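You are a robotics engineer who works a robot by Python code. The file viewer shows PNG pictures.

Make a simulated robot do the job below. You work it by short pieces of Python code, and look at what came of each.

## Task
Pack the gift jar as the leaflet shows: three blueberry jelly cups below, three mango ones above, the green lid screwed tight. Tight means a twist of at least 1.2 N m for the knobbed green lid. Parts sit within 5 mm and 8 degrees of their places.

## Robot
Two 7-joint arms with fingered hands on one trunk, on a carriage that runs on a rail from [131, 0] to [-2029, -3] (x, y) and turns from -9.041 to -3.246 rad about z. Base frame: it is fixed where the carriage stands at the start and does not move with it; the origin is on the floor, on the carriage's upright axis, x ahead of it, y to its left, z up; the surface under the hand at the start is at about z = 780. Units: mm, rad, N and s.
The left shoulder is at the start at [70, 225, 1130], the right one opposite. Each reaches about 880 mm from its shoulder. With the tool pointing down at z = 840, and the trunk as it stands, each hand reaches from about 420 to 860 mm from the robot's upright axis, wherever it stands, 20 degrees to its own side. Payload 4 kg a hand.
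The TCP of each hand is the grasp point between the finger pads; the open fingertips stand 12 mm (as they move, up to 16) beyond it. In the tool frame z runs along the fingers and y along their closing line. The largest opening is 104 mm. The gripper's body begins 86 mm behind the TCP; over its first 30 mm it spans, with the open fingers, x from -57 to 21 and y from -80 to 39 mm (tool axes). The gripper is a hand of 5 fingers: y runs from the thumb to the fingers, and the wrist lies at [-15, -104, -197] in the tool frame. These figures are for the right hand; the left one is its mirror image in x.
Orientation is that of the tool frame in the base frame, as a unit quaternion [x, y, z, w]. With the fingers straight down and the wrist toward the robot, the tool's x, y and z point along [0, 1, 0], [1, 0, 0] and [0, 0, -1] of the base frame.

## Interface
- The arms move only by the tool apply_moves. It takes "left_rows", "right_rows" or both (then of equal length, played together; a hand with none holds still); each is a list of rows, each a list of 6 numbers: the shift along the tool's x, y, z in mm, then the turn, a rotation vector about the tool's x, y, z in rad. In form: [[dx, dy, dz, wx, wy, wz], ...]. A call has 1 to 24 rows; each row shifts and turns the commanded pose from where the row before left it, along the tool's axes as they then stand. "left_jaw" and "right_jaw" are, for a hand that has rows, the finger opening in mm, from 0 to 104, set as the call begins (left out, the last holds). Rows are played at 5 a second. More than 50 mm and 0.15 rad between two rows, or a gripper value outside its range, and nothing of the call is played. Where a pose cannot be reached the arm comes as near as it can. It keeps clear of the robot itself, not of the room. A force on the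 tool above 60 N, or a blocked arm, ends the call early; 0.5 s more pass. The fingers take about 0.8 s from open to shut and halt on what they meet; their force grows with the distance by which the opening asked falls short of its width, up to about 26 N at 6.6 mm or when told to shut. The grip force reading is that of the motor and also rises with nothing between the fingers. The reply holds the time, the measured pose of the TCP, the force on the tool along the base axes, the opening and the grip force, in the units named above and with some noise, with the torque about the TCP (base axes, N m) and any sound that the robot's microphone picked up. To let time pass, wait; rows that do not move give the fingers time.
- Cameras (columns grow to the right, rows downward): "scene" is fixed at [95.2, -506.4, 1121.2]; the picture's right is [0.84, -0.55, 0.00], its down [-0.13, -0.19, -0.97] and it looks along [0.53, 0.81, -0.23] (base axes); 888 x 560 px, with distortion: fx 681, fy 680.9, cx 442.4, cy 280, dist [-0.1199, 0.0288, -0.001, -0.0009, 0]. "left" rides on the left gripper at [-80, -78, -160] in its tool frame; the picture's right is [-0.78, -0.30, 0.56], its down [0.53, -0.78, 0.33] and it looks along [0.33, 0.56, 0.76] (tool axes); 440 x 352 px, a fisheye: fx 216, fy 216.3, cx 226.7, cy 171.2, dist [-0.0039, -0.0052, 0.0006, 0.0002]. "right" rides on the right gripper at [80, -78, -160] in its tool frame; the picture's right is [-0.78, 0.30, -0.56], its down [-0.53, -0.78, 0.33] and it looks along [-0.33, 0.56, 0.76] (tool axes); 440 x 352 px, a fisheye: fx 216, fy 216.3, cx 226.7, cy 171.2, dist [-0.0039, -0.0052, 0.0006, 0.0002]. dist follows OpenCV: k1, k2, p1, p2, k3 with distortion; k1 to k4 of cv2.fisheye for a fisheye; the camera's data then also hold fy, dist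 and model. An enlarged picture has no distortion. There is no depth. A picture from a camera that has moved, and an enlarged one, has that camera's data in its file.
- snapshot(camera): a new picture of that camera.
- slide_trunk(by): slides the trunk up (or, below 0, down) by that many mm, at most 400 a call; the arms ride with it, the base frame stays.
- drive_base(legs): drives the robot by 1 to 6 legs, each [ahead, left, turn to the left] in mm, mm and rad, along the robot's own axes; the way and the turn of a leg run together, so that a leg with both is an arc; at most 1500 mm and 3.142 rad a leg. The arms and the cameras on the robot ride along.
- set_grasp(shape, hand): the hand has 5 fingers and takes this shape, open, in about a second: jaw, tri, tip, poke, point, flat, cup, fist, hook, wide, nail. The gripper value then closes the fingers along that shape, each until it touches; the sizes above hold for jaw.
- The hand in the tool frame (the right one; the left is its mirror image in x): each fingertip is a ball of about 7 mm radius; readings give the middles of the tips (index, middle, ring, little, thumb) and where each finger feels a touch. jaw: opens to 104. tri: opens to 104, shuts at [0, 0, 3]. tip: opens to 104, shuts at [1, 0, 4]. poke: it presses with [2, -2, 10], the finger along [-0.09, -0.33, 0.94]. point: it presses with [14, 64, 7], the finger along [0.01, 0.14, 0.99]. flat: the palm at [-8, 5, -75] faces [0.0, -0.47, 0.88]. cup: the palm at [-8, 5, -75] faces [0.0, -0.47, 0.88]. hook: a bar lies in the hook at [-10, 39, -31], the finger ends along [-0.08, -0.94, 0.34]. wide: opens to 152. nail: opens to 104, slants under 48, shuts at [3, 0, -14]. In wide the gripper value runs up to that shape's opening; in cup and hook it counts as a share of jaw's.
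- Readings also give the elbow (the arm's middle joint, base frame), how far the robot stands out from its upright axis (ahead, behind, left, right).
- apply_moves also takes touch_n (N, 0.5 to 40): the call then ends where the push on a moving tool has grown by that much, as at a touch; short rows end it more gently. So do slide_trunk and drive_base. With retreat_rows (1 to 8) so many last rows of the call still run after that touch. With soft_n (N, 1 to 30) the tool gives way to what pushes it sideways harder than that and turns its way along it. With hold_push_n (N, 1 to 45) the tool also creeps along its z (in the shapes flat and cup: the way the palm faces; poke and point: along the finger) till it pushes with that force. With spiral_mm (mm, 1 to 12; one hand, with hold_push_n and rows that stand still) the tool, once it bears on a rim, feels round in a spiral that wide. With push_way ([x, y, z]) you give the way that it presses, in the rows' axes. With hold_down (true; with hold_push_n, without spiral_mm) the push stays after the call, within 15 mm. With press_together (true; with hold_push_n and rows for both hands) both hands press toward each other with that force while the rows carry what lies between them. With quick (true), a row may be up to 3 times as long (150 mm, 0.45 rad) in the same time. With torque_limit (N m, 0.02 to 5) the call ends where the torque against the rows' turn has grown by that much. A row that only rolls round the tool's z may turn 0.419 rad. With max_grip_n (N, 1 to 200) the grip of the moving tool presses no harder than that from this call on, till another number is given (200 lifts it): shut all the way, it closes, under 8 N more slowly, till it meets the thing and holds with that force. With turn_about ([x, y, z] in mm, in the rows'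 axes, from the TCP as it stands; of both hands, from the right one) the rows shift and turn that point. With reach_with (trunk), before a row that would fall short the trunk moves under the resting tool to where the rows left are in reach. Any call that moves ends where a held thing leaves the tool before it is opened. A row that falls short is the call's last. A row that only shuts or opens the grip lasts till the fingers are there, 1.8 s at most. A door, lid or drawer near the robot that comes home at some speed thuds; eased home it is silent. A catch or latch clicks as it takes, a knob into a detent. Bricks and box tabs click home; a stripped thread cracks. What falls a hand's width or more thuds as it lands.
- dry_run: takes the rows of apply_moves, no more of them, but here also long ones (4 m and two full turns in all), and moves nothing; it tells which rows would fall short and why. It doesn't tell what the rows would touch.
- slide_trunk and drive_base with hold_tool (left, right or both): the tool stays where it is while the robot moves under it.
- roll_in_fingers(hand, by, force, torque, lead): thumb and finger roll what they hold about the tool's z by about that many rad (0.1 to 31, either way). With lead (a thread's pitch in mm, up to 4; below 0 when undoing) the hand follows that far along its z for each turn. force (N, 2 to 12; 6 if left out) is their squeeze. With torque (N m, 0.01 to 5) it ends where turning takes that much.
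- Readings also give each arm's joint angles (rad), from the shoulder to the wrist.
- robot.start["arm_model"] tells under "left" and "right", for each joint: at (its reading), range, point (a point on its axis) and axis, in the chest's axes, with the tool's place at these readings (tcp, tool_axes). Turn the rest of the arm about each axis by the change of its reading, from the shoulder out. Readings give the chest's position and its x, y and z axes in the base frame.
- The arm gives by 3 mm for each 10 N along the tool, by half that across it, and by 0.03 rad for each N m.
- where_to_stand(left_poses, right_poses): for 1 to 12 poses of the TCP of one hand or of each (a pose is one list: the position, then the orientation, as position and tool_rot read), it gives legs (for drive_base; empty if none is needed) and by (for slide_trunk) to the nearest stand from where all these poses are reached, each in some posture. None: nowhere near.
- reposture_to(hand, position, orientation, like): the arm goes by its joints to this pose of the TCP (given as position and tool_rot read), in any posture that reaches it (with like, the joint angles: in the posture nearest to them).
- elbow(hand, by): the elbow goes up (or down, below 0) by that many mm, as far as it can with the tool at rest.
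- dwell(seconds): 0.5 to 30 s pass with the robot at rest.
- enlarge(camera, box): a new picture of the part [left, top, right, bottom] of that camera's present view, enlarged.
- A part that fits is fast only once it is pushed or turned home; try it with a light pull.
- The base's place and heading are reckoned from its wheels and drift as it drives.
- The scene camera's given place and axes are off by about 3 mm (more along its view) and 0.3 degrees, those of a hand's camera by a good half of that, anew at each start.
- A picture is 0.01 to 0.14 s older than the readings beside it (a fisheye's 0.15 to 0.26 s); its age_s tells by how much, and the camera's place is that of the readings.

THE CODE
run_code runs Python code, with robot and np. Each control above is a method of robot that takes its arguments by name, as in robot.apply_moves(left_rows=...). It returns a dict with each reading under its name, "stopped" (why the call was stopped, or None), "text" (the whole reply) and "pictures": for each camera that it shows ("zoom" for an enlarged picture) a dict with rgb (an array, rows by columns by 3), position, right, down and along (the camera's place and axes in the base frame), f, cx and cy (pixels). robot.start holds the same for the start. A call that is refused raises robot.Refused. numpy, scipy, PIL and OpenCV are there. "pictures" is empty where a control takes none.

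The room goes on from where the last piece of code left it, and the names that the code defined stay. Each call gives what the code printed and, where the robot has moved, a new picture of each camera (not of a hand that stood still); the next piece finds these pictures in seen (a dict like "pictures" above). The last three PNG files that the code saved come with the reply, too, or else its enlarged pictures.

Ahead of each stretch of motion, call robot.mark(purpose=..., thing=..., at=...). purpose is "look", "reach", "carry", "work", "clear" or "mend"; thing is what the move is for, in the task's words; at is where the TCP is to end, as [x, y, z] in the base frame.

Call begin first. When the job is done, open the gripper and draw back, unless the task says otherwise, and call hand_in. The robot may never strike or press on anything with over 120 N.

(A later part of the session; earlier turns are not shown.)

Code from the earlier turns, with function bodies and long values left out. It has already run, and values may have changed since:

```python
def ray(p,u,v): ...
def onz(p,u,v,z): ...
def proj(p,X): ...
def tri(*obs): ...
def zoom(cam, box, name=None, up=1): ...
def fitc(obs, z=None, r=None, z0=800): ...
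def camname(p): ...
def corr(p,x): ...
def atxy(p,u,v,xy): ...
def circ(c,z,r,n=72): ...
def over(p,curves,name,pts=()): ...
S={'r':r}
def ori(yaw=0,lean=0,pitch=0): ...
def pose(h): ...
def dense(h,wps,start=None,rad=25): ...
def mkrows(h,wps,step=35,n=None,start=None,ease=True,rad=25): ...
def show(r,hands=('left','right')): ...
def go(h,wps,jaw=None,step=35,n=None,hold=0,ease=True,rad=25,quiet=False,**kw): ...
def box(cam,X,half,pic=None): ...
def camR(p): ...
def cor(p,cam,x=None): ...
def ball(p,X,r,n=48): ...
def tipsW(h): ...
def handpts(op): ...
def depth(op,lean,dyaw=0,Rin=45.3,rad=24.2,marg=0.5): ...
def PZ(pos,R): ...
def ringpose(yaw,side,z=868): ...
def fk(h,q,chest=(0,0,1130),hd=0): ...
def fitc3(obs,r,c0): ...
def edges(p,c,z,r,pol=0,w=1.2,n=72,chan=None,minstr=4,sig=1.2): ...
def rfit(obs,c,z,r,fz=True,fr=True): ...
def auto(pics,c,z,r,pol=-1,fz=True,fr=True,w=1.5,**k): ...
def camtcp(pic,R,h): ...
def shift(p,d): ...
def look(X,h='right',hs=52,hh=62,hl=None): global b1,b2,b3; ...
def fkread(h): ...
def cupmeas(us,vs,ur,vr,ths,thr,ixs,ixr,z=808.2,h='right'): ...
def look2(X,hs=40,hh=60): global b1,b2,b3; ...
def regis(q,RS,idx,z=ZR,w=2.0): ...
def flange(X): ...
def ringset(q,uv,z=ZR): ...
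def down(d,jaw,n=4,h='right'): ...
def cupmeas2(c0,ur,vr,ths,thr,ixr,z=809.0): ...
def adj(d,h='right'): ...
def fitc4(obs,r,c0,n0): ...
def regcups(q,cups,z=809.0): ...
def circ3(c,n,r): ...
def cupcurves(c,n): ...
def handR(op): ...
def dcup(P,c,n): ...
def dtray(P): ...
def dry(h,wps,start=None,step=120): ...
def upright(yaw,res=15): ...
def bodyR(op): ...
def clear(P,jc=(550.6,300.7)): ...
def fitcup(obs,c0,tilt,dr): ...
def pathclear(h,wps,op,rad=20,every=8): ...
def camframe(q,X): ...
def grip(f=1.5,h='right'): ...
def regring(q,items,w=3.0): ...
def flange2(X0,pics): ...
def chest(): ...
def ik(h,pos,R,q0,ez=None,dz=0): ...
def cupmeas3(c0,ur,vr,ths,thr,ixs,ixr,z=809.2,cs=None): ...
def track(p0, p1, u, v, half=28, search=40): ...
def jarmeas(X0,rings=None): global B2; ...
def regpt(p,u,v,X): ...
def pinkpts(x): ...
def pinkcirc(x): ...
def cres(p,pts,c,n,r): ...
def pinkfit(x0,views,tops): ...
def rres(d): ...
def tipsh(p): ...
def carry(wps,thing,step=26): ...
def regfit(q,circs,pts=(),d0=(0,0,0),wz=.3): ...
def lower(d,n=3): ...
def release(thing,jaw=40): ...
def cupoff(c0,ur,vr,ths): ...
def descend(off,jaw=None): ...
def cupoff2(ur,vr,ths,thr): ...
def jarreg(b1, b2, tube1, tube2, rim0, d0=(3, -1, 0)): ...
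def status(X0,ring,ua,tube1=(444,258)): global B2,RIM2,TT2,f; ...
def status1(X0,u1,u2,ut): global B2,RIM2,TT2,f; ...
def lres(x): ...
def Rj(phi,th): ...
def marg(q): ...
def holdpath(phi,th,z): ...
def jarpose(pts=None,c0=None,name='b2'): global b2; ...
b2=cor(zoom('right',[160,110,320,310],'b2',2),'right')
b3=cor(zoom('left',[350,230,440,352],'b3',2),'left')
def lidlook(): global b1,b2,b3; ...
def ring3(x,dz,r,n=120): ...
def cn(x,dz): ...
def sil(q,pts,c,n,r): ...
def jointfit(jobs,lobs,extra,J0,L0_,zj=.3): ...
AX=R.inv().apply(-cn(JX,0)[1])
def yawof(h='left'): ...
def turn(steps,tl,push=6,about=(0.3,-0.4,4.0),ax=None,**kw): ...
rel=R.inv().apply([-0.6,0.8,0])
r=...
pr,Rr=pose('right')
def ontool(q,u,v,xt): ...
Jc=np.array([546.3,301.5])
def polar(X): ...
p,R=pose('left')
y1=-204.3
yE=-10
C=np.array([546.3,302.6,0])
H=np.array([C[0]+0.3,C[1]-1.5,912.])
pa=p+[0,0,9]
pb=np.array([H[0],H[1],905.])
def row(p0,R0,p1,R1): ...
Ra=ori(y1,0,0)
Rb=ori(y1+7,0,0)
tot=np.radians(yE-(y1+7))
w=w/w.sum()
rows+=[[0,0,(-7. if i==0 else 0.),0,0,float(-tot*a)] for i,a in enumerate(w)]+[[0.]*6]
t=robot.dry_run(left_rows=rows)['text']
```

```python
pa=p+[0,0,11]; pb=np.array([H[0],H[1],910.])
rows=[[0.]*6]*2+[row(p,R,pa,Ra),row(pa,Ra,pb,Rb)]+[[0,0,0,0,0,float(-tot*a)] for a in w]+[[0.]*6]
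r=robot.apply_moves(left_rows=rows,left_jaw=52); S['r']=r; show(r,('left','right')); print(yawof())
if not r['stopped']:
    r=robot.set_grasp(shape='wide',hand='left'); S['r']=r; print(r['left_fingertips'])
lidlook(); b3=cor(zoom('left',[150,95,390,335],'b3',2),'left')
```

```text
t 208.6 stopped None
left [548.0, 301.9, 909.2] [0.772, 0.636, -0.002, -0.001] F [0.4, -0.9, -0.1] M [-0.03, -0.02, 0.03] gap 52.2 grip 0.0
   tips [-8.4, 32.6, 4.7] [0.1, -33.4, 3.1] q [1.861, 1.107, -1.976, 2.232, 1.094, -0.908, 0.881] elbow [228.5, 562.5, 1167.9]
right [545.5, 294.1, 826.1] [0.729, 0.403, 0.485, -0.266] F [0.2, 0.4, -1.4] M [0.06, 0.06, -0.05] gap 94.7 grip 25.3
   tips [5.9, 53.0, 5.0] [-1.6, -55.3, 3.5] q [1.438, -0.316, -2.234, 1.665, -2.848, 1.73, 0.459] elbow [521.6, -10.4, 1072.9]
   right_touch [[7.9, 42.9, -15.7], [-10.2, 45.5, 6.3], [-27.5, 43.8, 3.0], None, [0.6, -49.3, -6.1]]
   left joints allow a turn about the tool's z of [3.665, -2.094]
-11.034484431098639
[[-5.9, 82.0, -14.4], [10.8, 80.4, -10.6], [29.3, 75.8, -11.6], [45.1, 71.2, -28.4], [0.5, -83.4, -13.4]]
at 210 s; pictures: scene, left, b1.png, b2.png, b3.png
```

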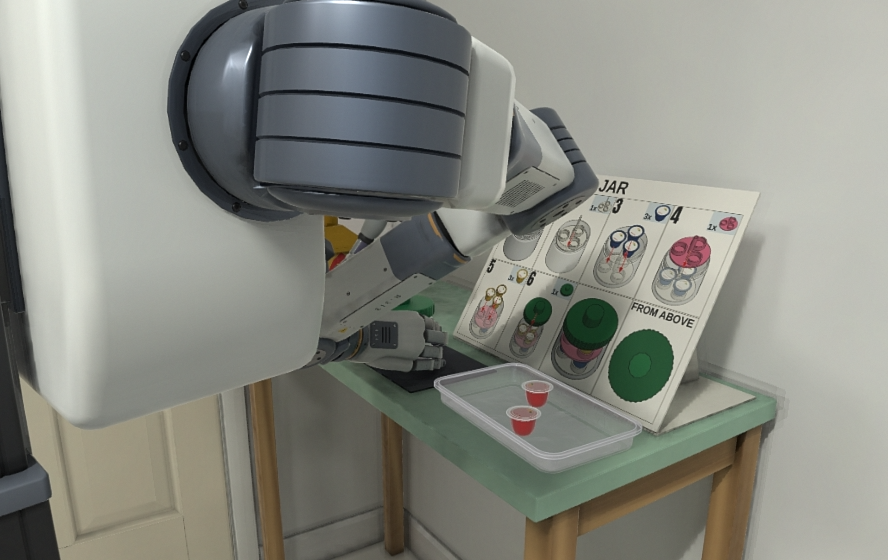

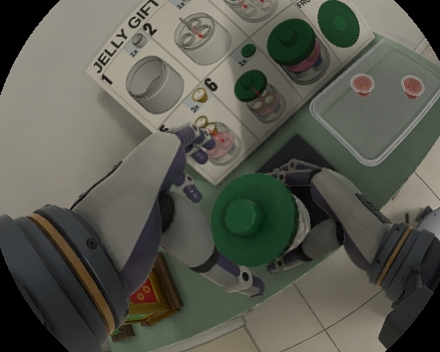

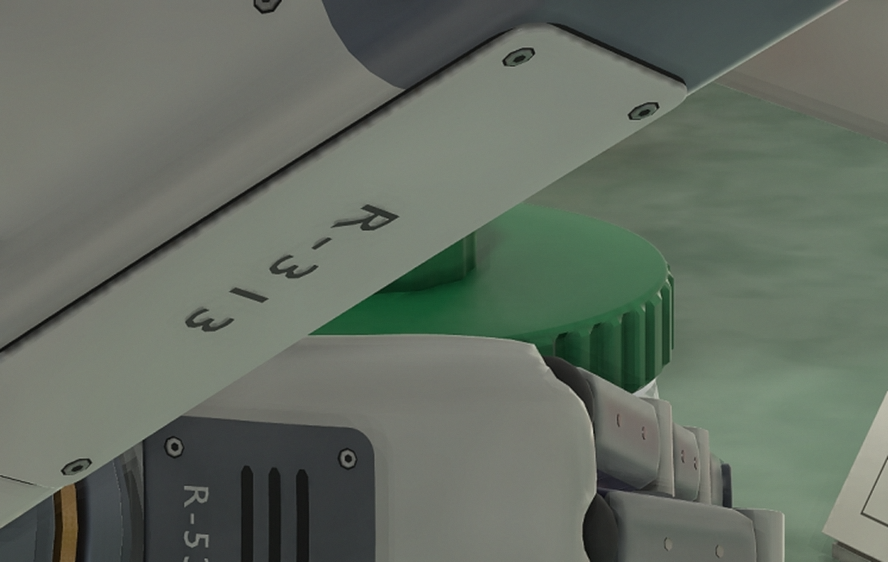

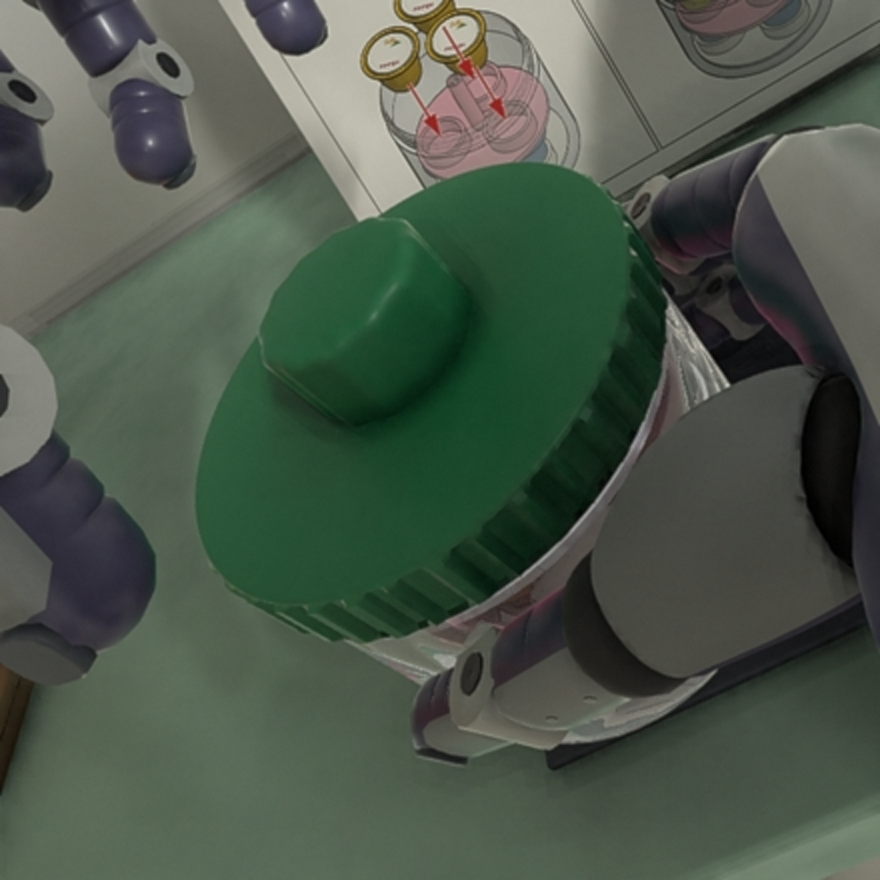

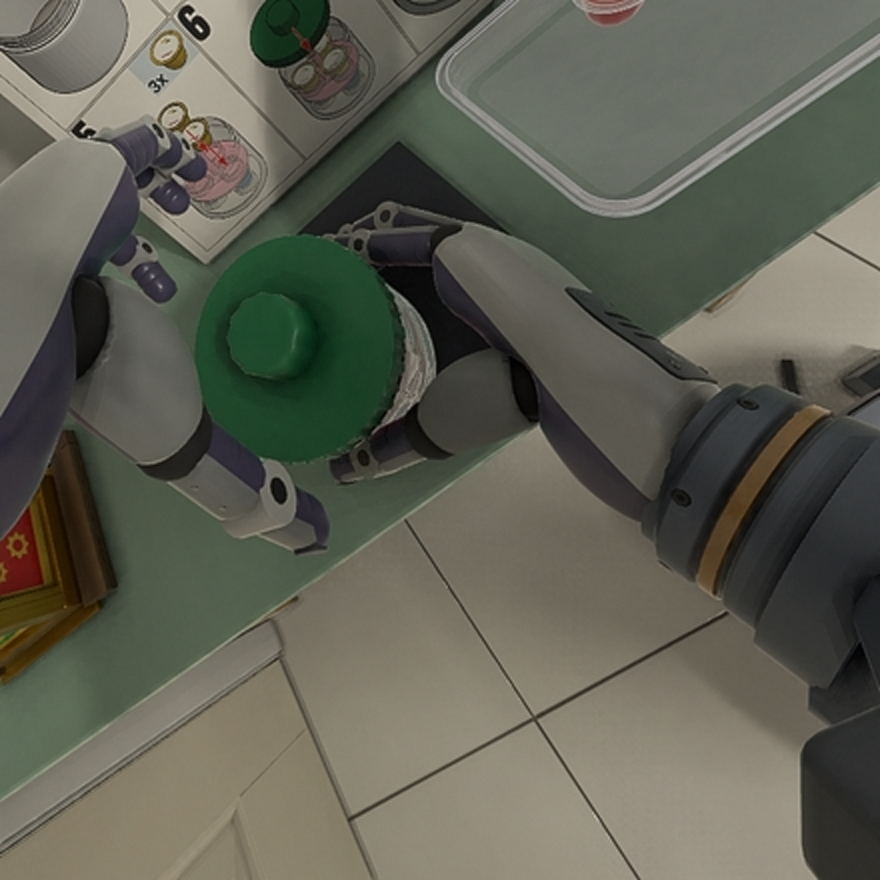

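```python
b1=cor(zoom('scene',box('scene',[548,300,865],70),'b1'),'scene')
b2=cor(zoom('right',[60,40,380,330],'b2',1),'right')
b3=cor(zoom('left',[150,95,390,335],'b3',1),'left')
for b in (b1,b2,b3): print(b['rgb'].shape,b['f'],b['position'])
```

```text
(562, 888, 3) 2711.8 [  93.96 -507.02 1121.09]
(440, 440, 3) 175.9 [416.74 239.39 962.73]
(440, 440, 3) 244.5 [ 455.85  236.89 1069.64]
at 210 s; pictures: b1.png, b2.png, b3.png
```

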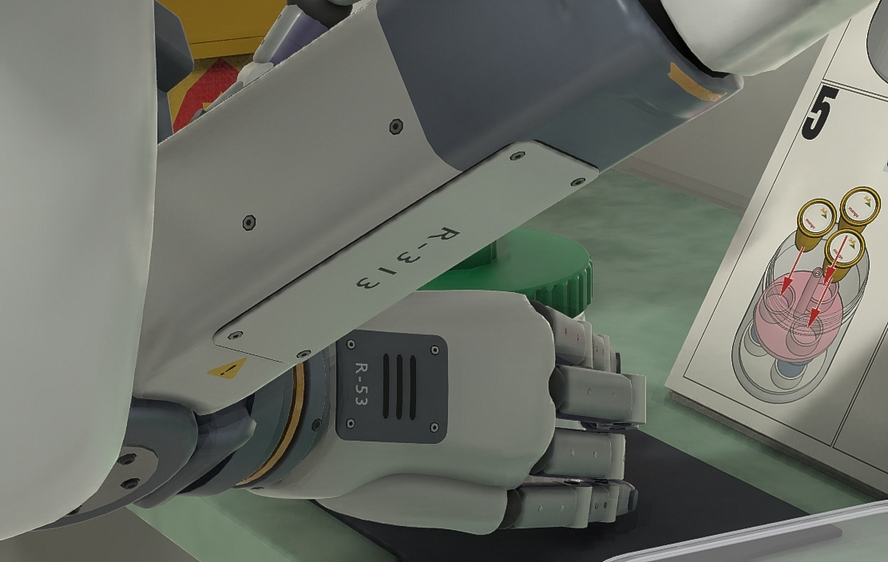

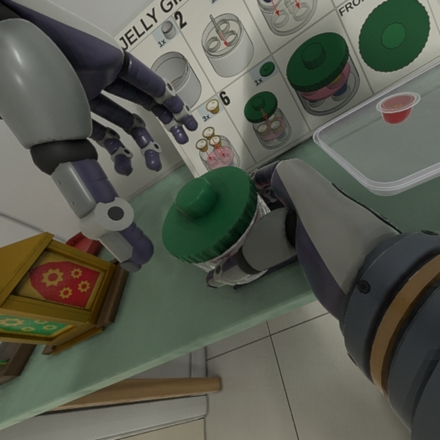

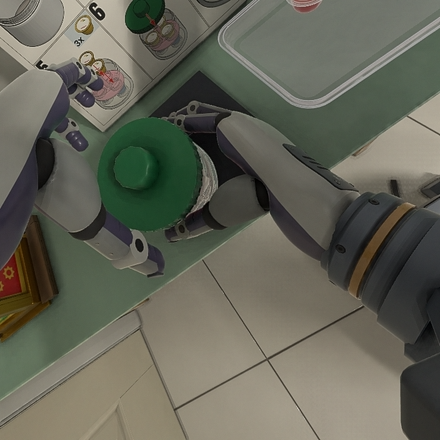

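```python
b3=cor(zoom('left',[180,135,300,255],'b3',2),'left')
b2=cor(zoom('right',[150,115,280,245],'b2',2),'right')
cs=[circ((546.3,302),867,51),circ((546.3,302),852.5,51.7),circ((546.3,302),886.5,18)]
over(b3,cs,'o3'); over(b2,cs,'o2')
b1=cor(zoom('scene',box('scene',[560,295,865],40),'b1x'),'scene'); over(b1,cs,'o1')
```

```text
at 210 s; pictures: o2.png, b1x.png, o1.png
```

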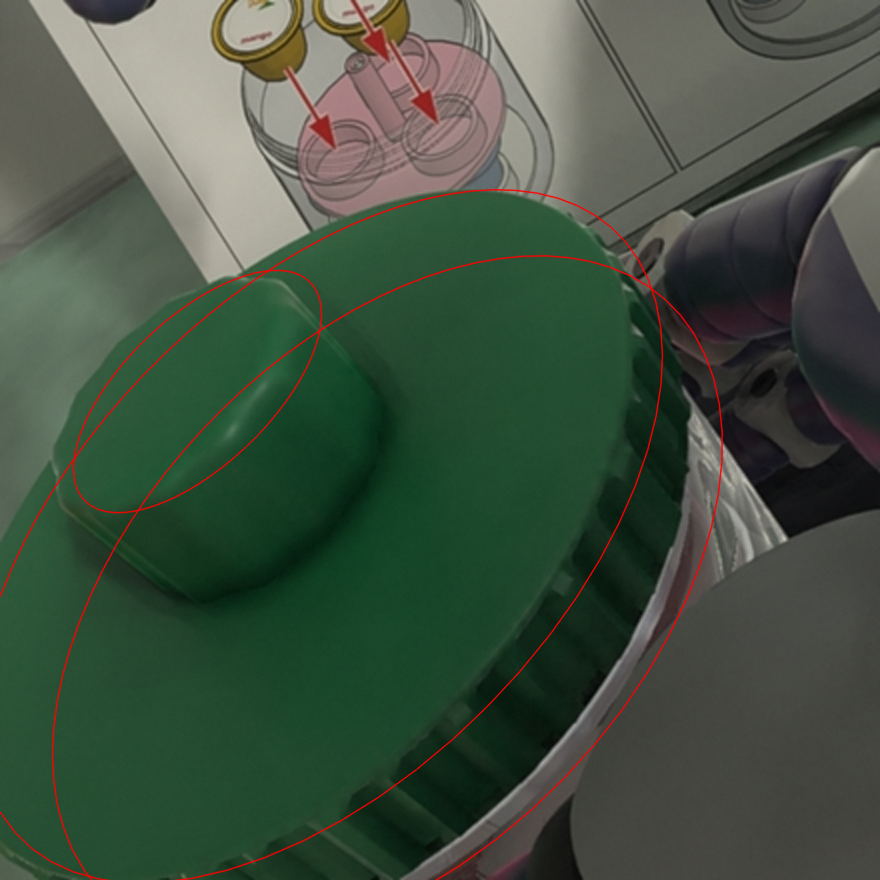

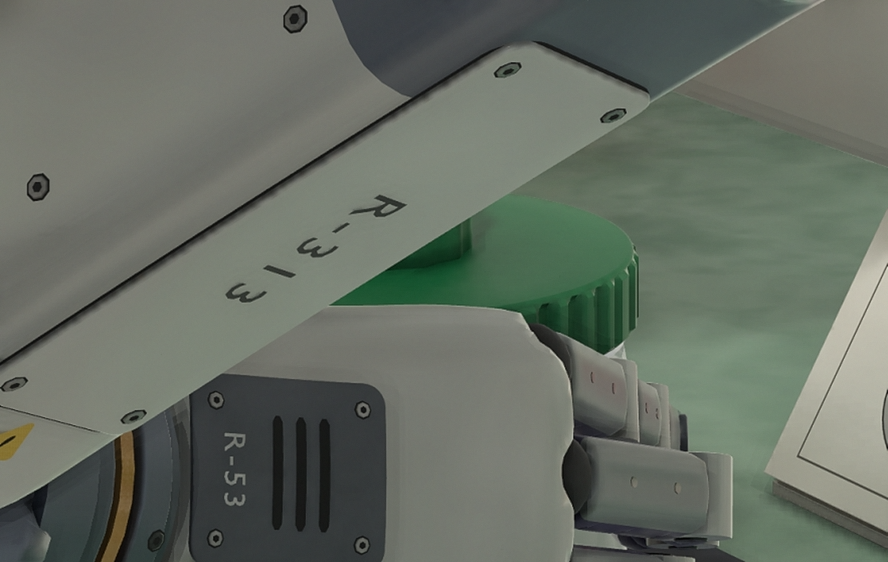

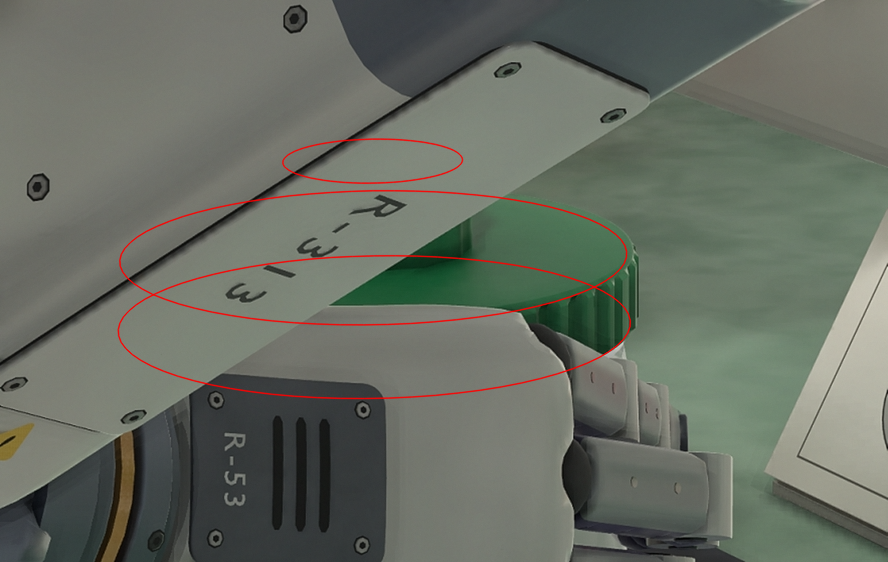

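View /tmp/o3.png

```text
The path /tmp/o3.png does not exist. Please provide a valid path.
```

```python
import os; print(os.getcwd())
b3=cor(zoom('left',[185,140,305,260],None,2),'left')
over(b3,cs,'o3')
```

```text
/workdir/runs/start0
at 210 s; pictures: o3.png
```

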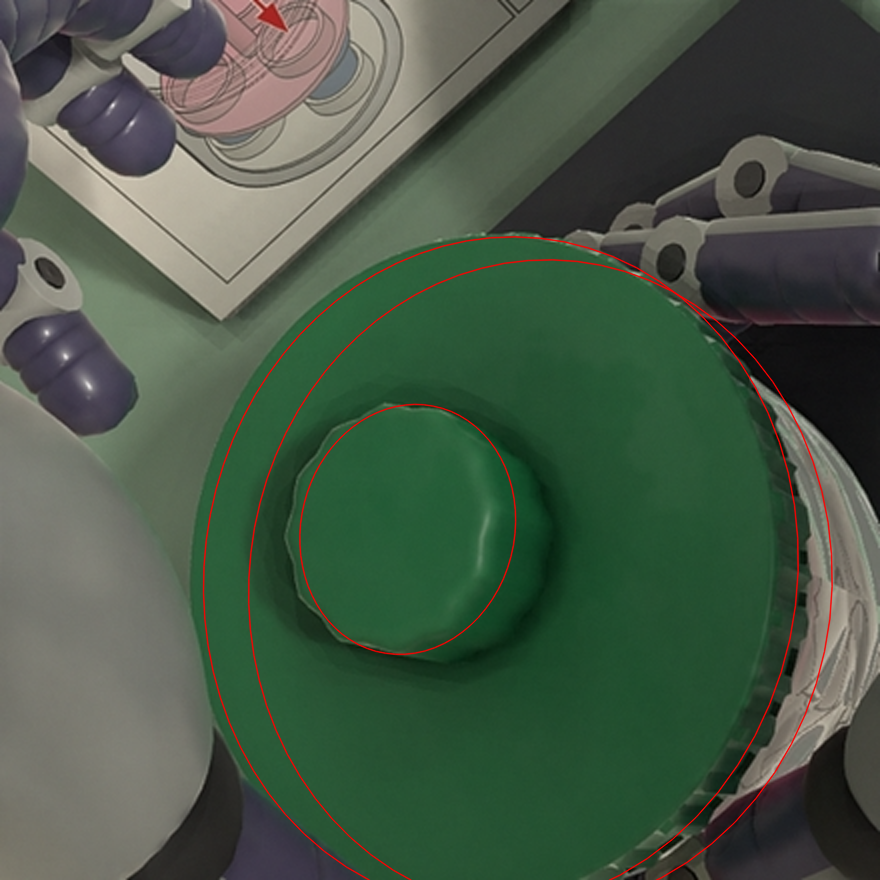

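```python
from scipy.optimize import least_squares
L=[(440,243),(330,297),(250,388),(205,490),(190,590),(510,237),(715,345),(755,430),(772,520),(768,620),(740,715),(690,805)]
Rr=[(480,189),(380,208),(300,245),(560,205),(610,265),(632,340),(625,420),(590,510),(520,620),(430,715),(330,790),(200,855),(0,540),(50,480)]
Sc=[(635,256),(600,213),(560,201),(600,288),(520,307)]
n=np.array([0,0,1.])
def fit(sets,z=None,r=None):
    def f(x):
        c=np.array([x[0],x[1],x[2] if z is None else z]); rr=x[3] if r is None else r
        return np.concatenate([cres(p,pts,c,n,rr) for p,pts in sets]+[[1e-3*(x[2]-867),1e-3*(x[3]-51)]])
    s=least_squares(f,[546,302,867,51]); return s.x.round(1),np.std(s.fun).round(2)
print(fit([(b3,L)],r=50.5)); print(fit([(b3,L)],z=867)); print(fit([(b2,Rr)],r=50.5)); print(fit([(b2,Rr)],z=867))
print(fit([(b3,L),(b2,Rr)])); print(fit([(b3,L),(b2,Rr),(b1,Sc)]))
```

```text
(array([547.4, 303.4, 868.5,  51. ]), np.float64(0.36))
(array([548.1, 303.9, 867. ,  50.9]), np.float64(0.36))
(array([548.6, 304.4, 867.6,  51. ]), np.float64(0.43))
(array([549.4, 304.8, 867. ,  50.8]), np.float64(0.44))
(array([547.4, 303.6, 868.6,  50.3]), np.float64(0.5))
(array([548.6, 303.9, 867.3,  50.7]), np.float64(0.69))
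at 210 s; pictures: none, as the robot has not moved
```

```python
LC=np.array([547.8,303.7,868.])
Rl=ori(-11,0,0)
tgt=np.array([LC[0],LC[1],866.5])-Rl.apply([2.5,-0.5,0])
print(tgt)
robot.mark(purpose='reach',thing='rim of the green lid',at=[float(v) for v in tgt])
r=go('left',[(tgt,Rl)],jaw=122,step=10,hold=3,touch_n=6)
show(r,('right',))
b3=cor(zoom('left',[150,100,350,300],'b3',2),'left')
b2=cor(zoom('right',[115,90,315,290],'b2',2),'right')
b1=cor(zoom('scene',box('scene',[590,290,865],40),'b1'),'scene')
```

```text
[547.81 301.15 866.5 ]
t 212.1 stopped None
left [547.1, 300.4, 865.9] [0.773, 0.635, -0.001, -0.001] F [-0.2, 0.5, 0.9] M [-0.01, -0.01, -0.02] gap 120.7 grip 0.0
   tips [-6.0, 67.1, -2.6] [0.1, -68.9, -3.1] q [1.747, 1.089, -1.997, 2.217, 0.944, -0.855, 0.949] elbow [236.9, 561.8, 1148.0]
   left_mean force [0.37, 0.13, 0.03]
   right_mean force [-0.01, -0.17, 0.1]
   right_touch [[8.2, 43.4, -16.0], [-10.0, 46.1, 6.4], [-26.5, 43.2, 2.7], None, [1.3, -49.3, -6.2]]
   left joints allow a turn about the tool's z of [3.665, -2.094]
t 212.1 stopped None
right [545.6, 294.1, 826.0] [0.729, 0.403, 0.485, -0.266] F [-0.7, 0.7, 0.4] M [0.07, 0.1, -0.01] gap 94.7 grip 25.9
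   tips [5.9, 53.0, 5.0] [-1.6, -55.3, 3.5] q [1.438, -0.316, -2.234, 1.665, -2.848, 1.73, 0.459] elbow [521.6, -10.4, 1072.9]
   left_mean force [0.37, 0.13, 0.03]
   right_mean force [-0.01, -0.17, 0.1]
   right_touch [[8.2, 43.4, -16.0], [-10.0, 46.1, 6.4], [-26.5, 43.2, 2.7], None, [1.3, -49.3, -6.2]]
   left joints allow a turn about the tool's z of [3.665, -2.094]
at 212 s; pictures: scene, left, b3.png, b2.png, b1.png
```

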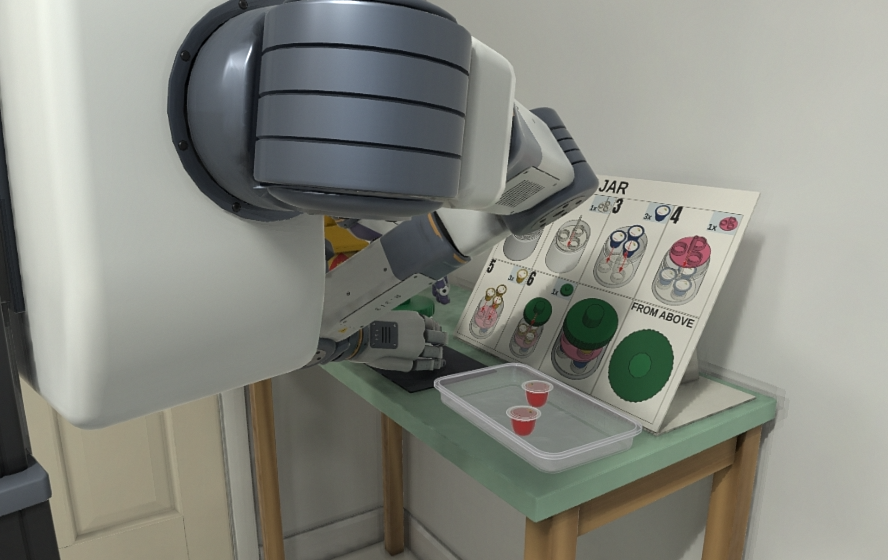

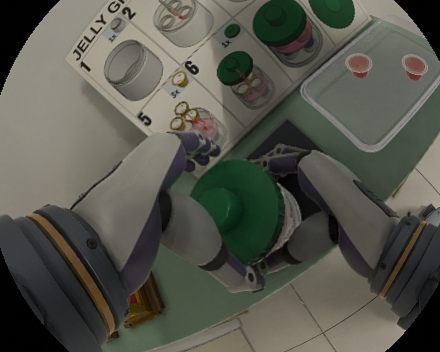

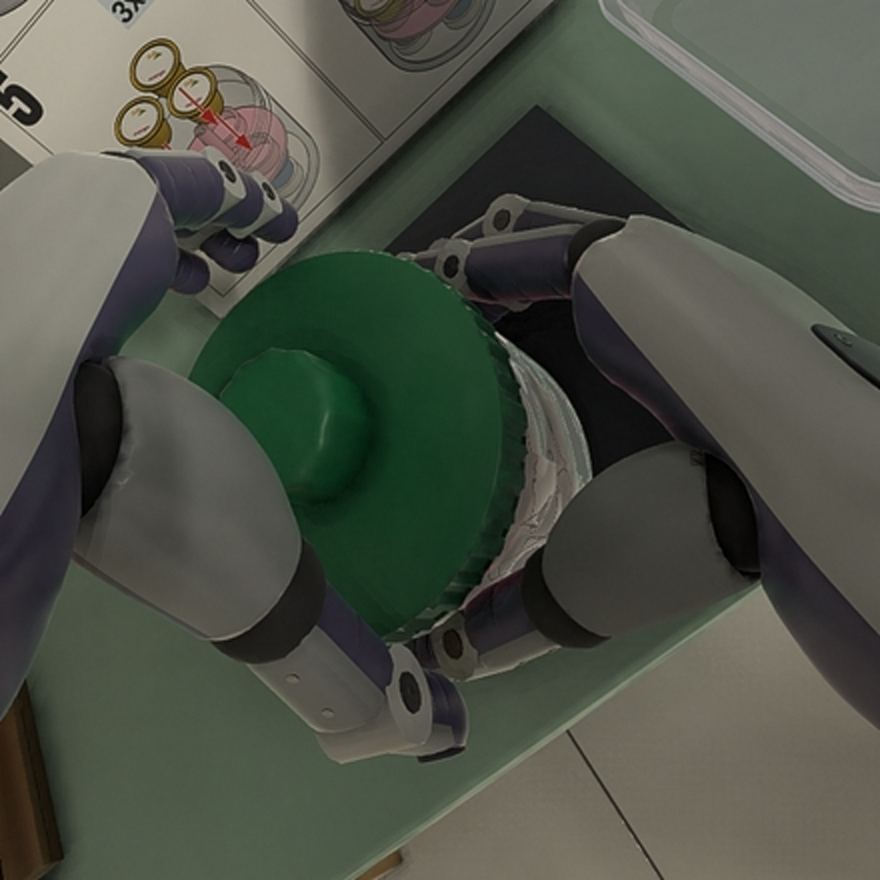

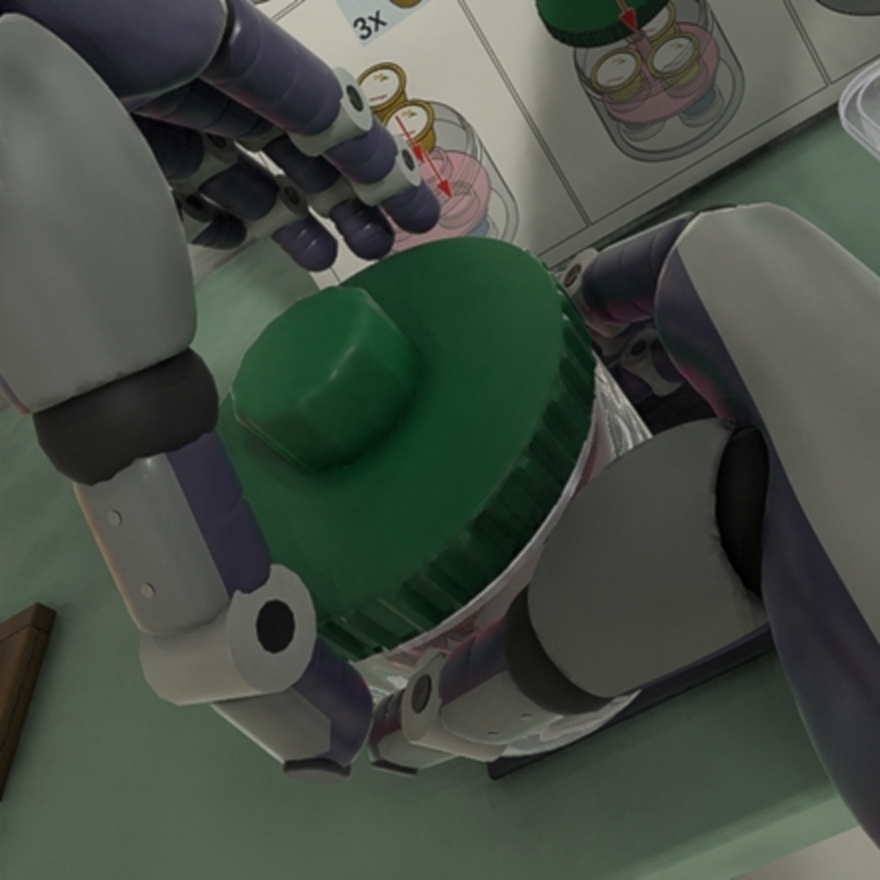

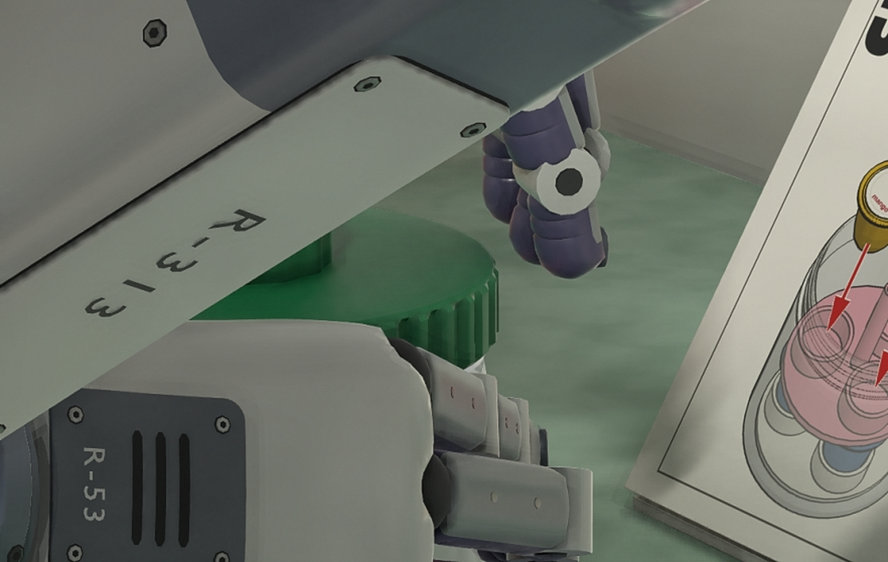

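```python
r=robot.apply_moves(left_rows=[[0.7,0.5,2.5,0,0,0],[0]*6],left_jaw=113); S['r']=r; show(r,('left',))
r=robot.apply_moves(left_rows=[[0]*6]*4,left_jaw=0,max_grip_n=200); S['r']=r; show(r)
print(r['left_fingertips'])
b3=cor(zoom('left',[150,100,350,300],'b3',2),'left')
b2=cor(zoom('right',[115,90,315,290],'b2',2),'right')
b1=cor(zoom('scene',box('scene',[590,290,865],40),'b1'),'scene')
```

```text
t 213.0 stopped None
left [546.4, 300.5, 862.7] [0.773, 0.635, -0.002, -0.001] F [-3.9, -0.3, 0.8] M [-0.02, 0.01, 0.06] gap 117.5 grip 22.2
   tips [-6.5, 56.7, 1.4] [0.4, -54.4, 1.3] q [1.742, 1.091, -1.998, 2.213, 0.939, -0.852, 0.949] elbow [235.2, 562.0, 1150.0]
   left_touch [[-5.7, 51.9, -1.8], None, None, None, [1.5, -49.0, -1.1]]
   right_touch [[8.3, 43.3, -15.9], [-9.8, 46.3, 5.9], [-26.2, 43.0, 3.6], None, [1.4, -48.6, -5.5]]
   left joints allow a turn about the tool's z of [3.665, -2.094]
t 214.2 stopped None
left [547.5, 300.6, 865.2] [0.772, 0.636, -0.002, -0.001] F [-0.9, 0.5, 4.8] M [0.03, 0.16, 0.07] gap 90.6 grip 25.9
   tips [-6.0, 54.4, 2.8] [-1.4, -55.8, 2.6] q [1.745, 1.089, -1.997, 2.211, 0.948, -0.855, 0.948] elbow [237.0, 560.0, 1149.9]
right [546.0, 294.7, 824.7] [0.73, 0.402, 0.485, -0.265] F [2.1, 0.1, 0.3] M [0.06, 0.06, -0.07] gap 94.4 grip 25.7
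   tips [6.6, 52.3, 5.6] [-0.3, -56.1, 2.7] q [1.438, -0.316, -2.234, 1.662, -2.848, 1.73, 0.459] elbow [523.5, -12.3, 1072.6]
   left_mean force [-3.8, -0.04, 2.84]
   left_touch [[-5.9, 49.8, -0.4], [10.6, 50.9, 2.8], [24.9, 46.9, 0.4], None, [-0.7, -49.9, -1.7]]
   right_mean force [3.31, -0.05, -0.24]
   right_touch [[7.7, 42.7, -16.4], [-10.3, 46.7, 6.0], [-26.6, 42.7, 3.2], None, [0.8, -48.7, -6.4]]
   left joints allow a turn about the tool's z of [3.665, -2.094]
[[-6.0, 54.4, 2.8], [10.7, 55.2, 3.7], [27.9, 52.0, -0.1], [43.4, 48.1, -15.0], [-1.4, -55.8, 2.6]]
at 214 s; pictures: scene, left, b3.png, b2.png, b1.png
```

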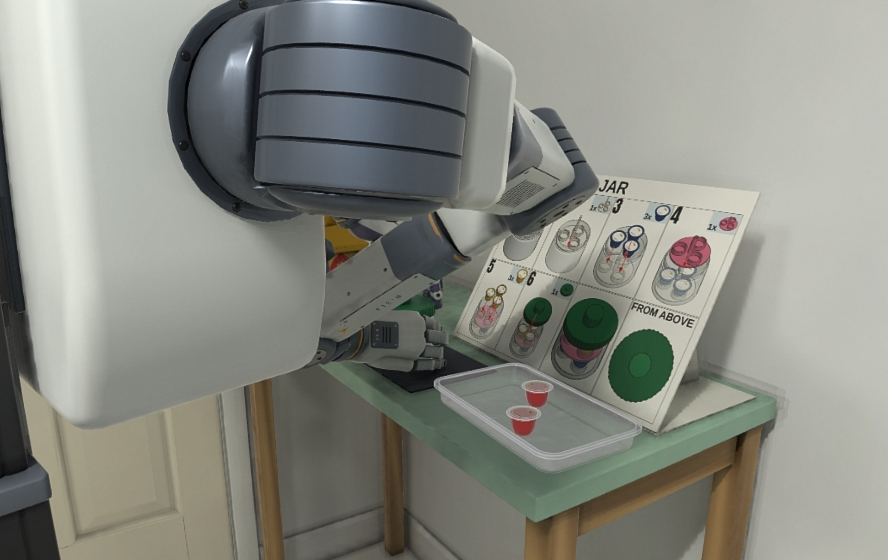

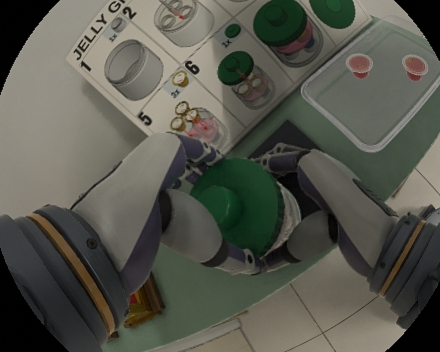

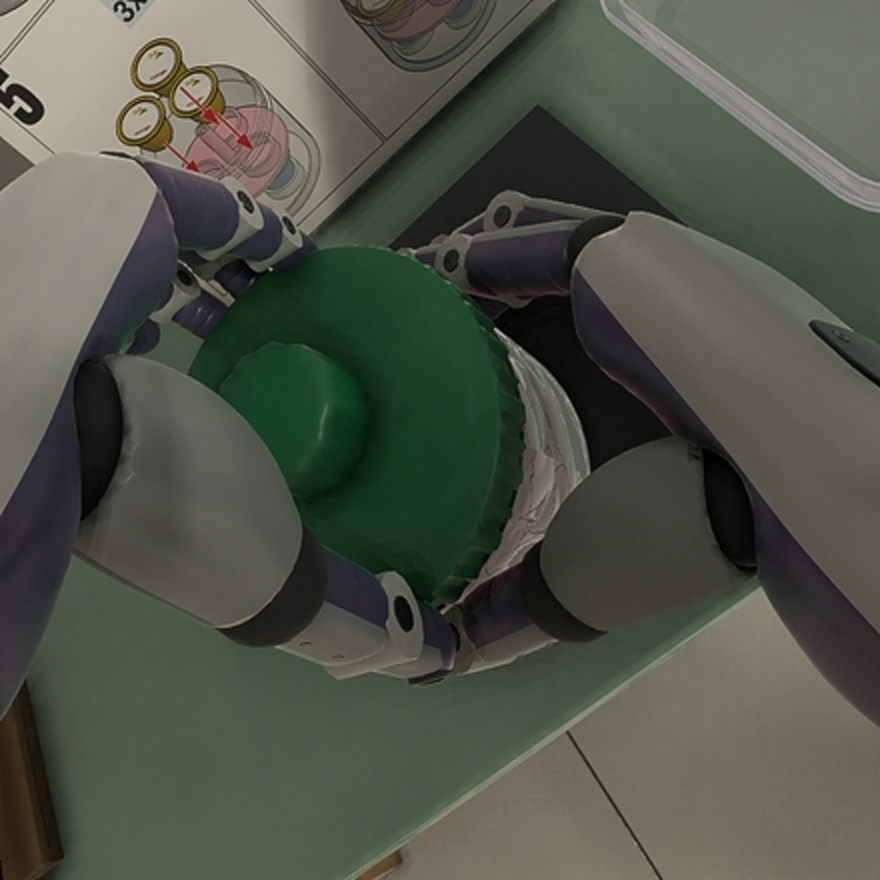

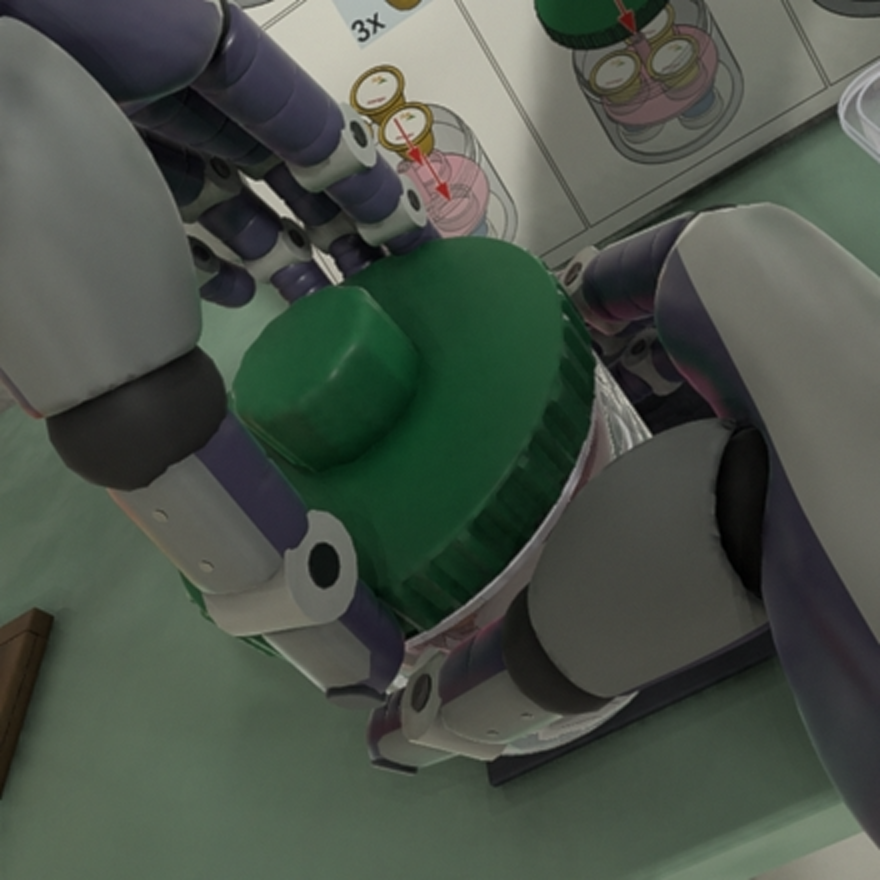

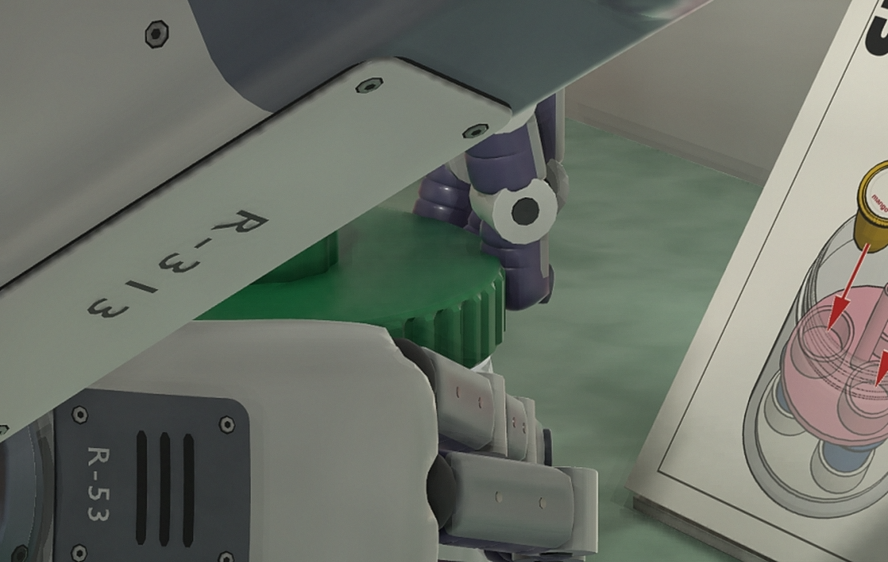

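```python
p,R=pose('left'); ax=R.inv().apply([0,0,-1.])
robot.mark(purpose='work',thing='green lid',at=[float(v) for v in p])
pre2=b2; pre3=b3; pre1=b1
r=turn([0.025]*16,1.4,push=0,about=(4.5,0.3,0),ax=ax)
b3=cor(zoom('left',[150,100,350,300],'b3',2),'left')
b2=cor(zoom('right',[115,90,315,290],'b2',2),'right')
b1=cor(zoom('scene',box('scene',[590,290,865],40),'b1'),'scene')
```

```text
t 219.8 stopped None
left [549.2, 305.5, 865.5] [0.875, 0.484, 0.003, -0.002] F [5.4, 5.5, 4.5] M [0.08, 0.14, 0.84] gap 91.3 grip 26.1
   tips [-3.9, 56.2, 2.5] [-0.3, -53.6, 3.1] q [1.845, 1.11, -2.091, 2.11, 1.349, -0.648, 0.286] elbow [226.7, 562.4, 1154.4]
right [543.9, 290.7, 826.5] [0.732, 0.397, 0.49, -0.258] F [-5.7, -9.3, 2.5] M [0.0, -0.08, -0.67] gap 94.5 grip 26.2
   tips [6.1, 49.9, 5.1] [-2.2, -50.6, 3.2] q [1.445, -0.316, -2.224, 1.677, -2.834, 1.759, 0.457] elbow [521.5, -9.3, 1068.2]
   left_touch [[-4.9, 51.7, -0.9], [11.2, 51.9, 1.1], [27.1, 49.0, 0.5], None, [0.5, -49.4, -2.7]]
   right_touch [[5.2, 47.3, 5.5], [-9.8, 42.2, 6.6], None, None, [-1.0, -48.8, 5.2]]
   left joints allow a turn about the tool's z of [3.316, -2.443]
yaw -32.10215398953356
[]
at 220 s; pictures: scene, right, left, b3.png, b2.png, b1.png
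```

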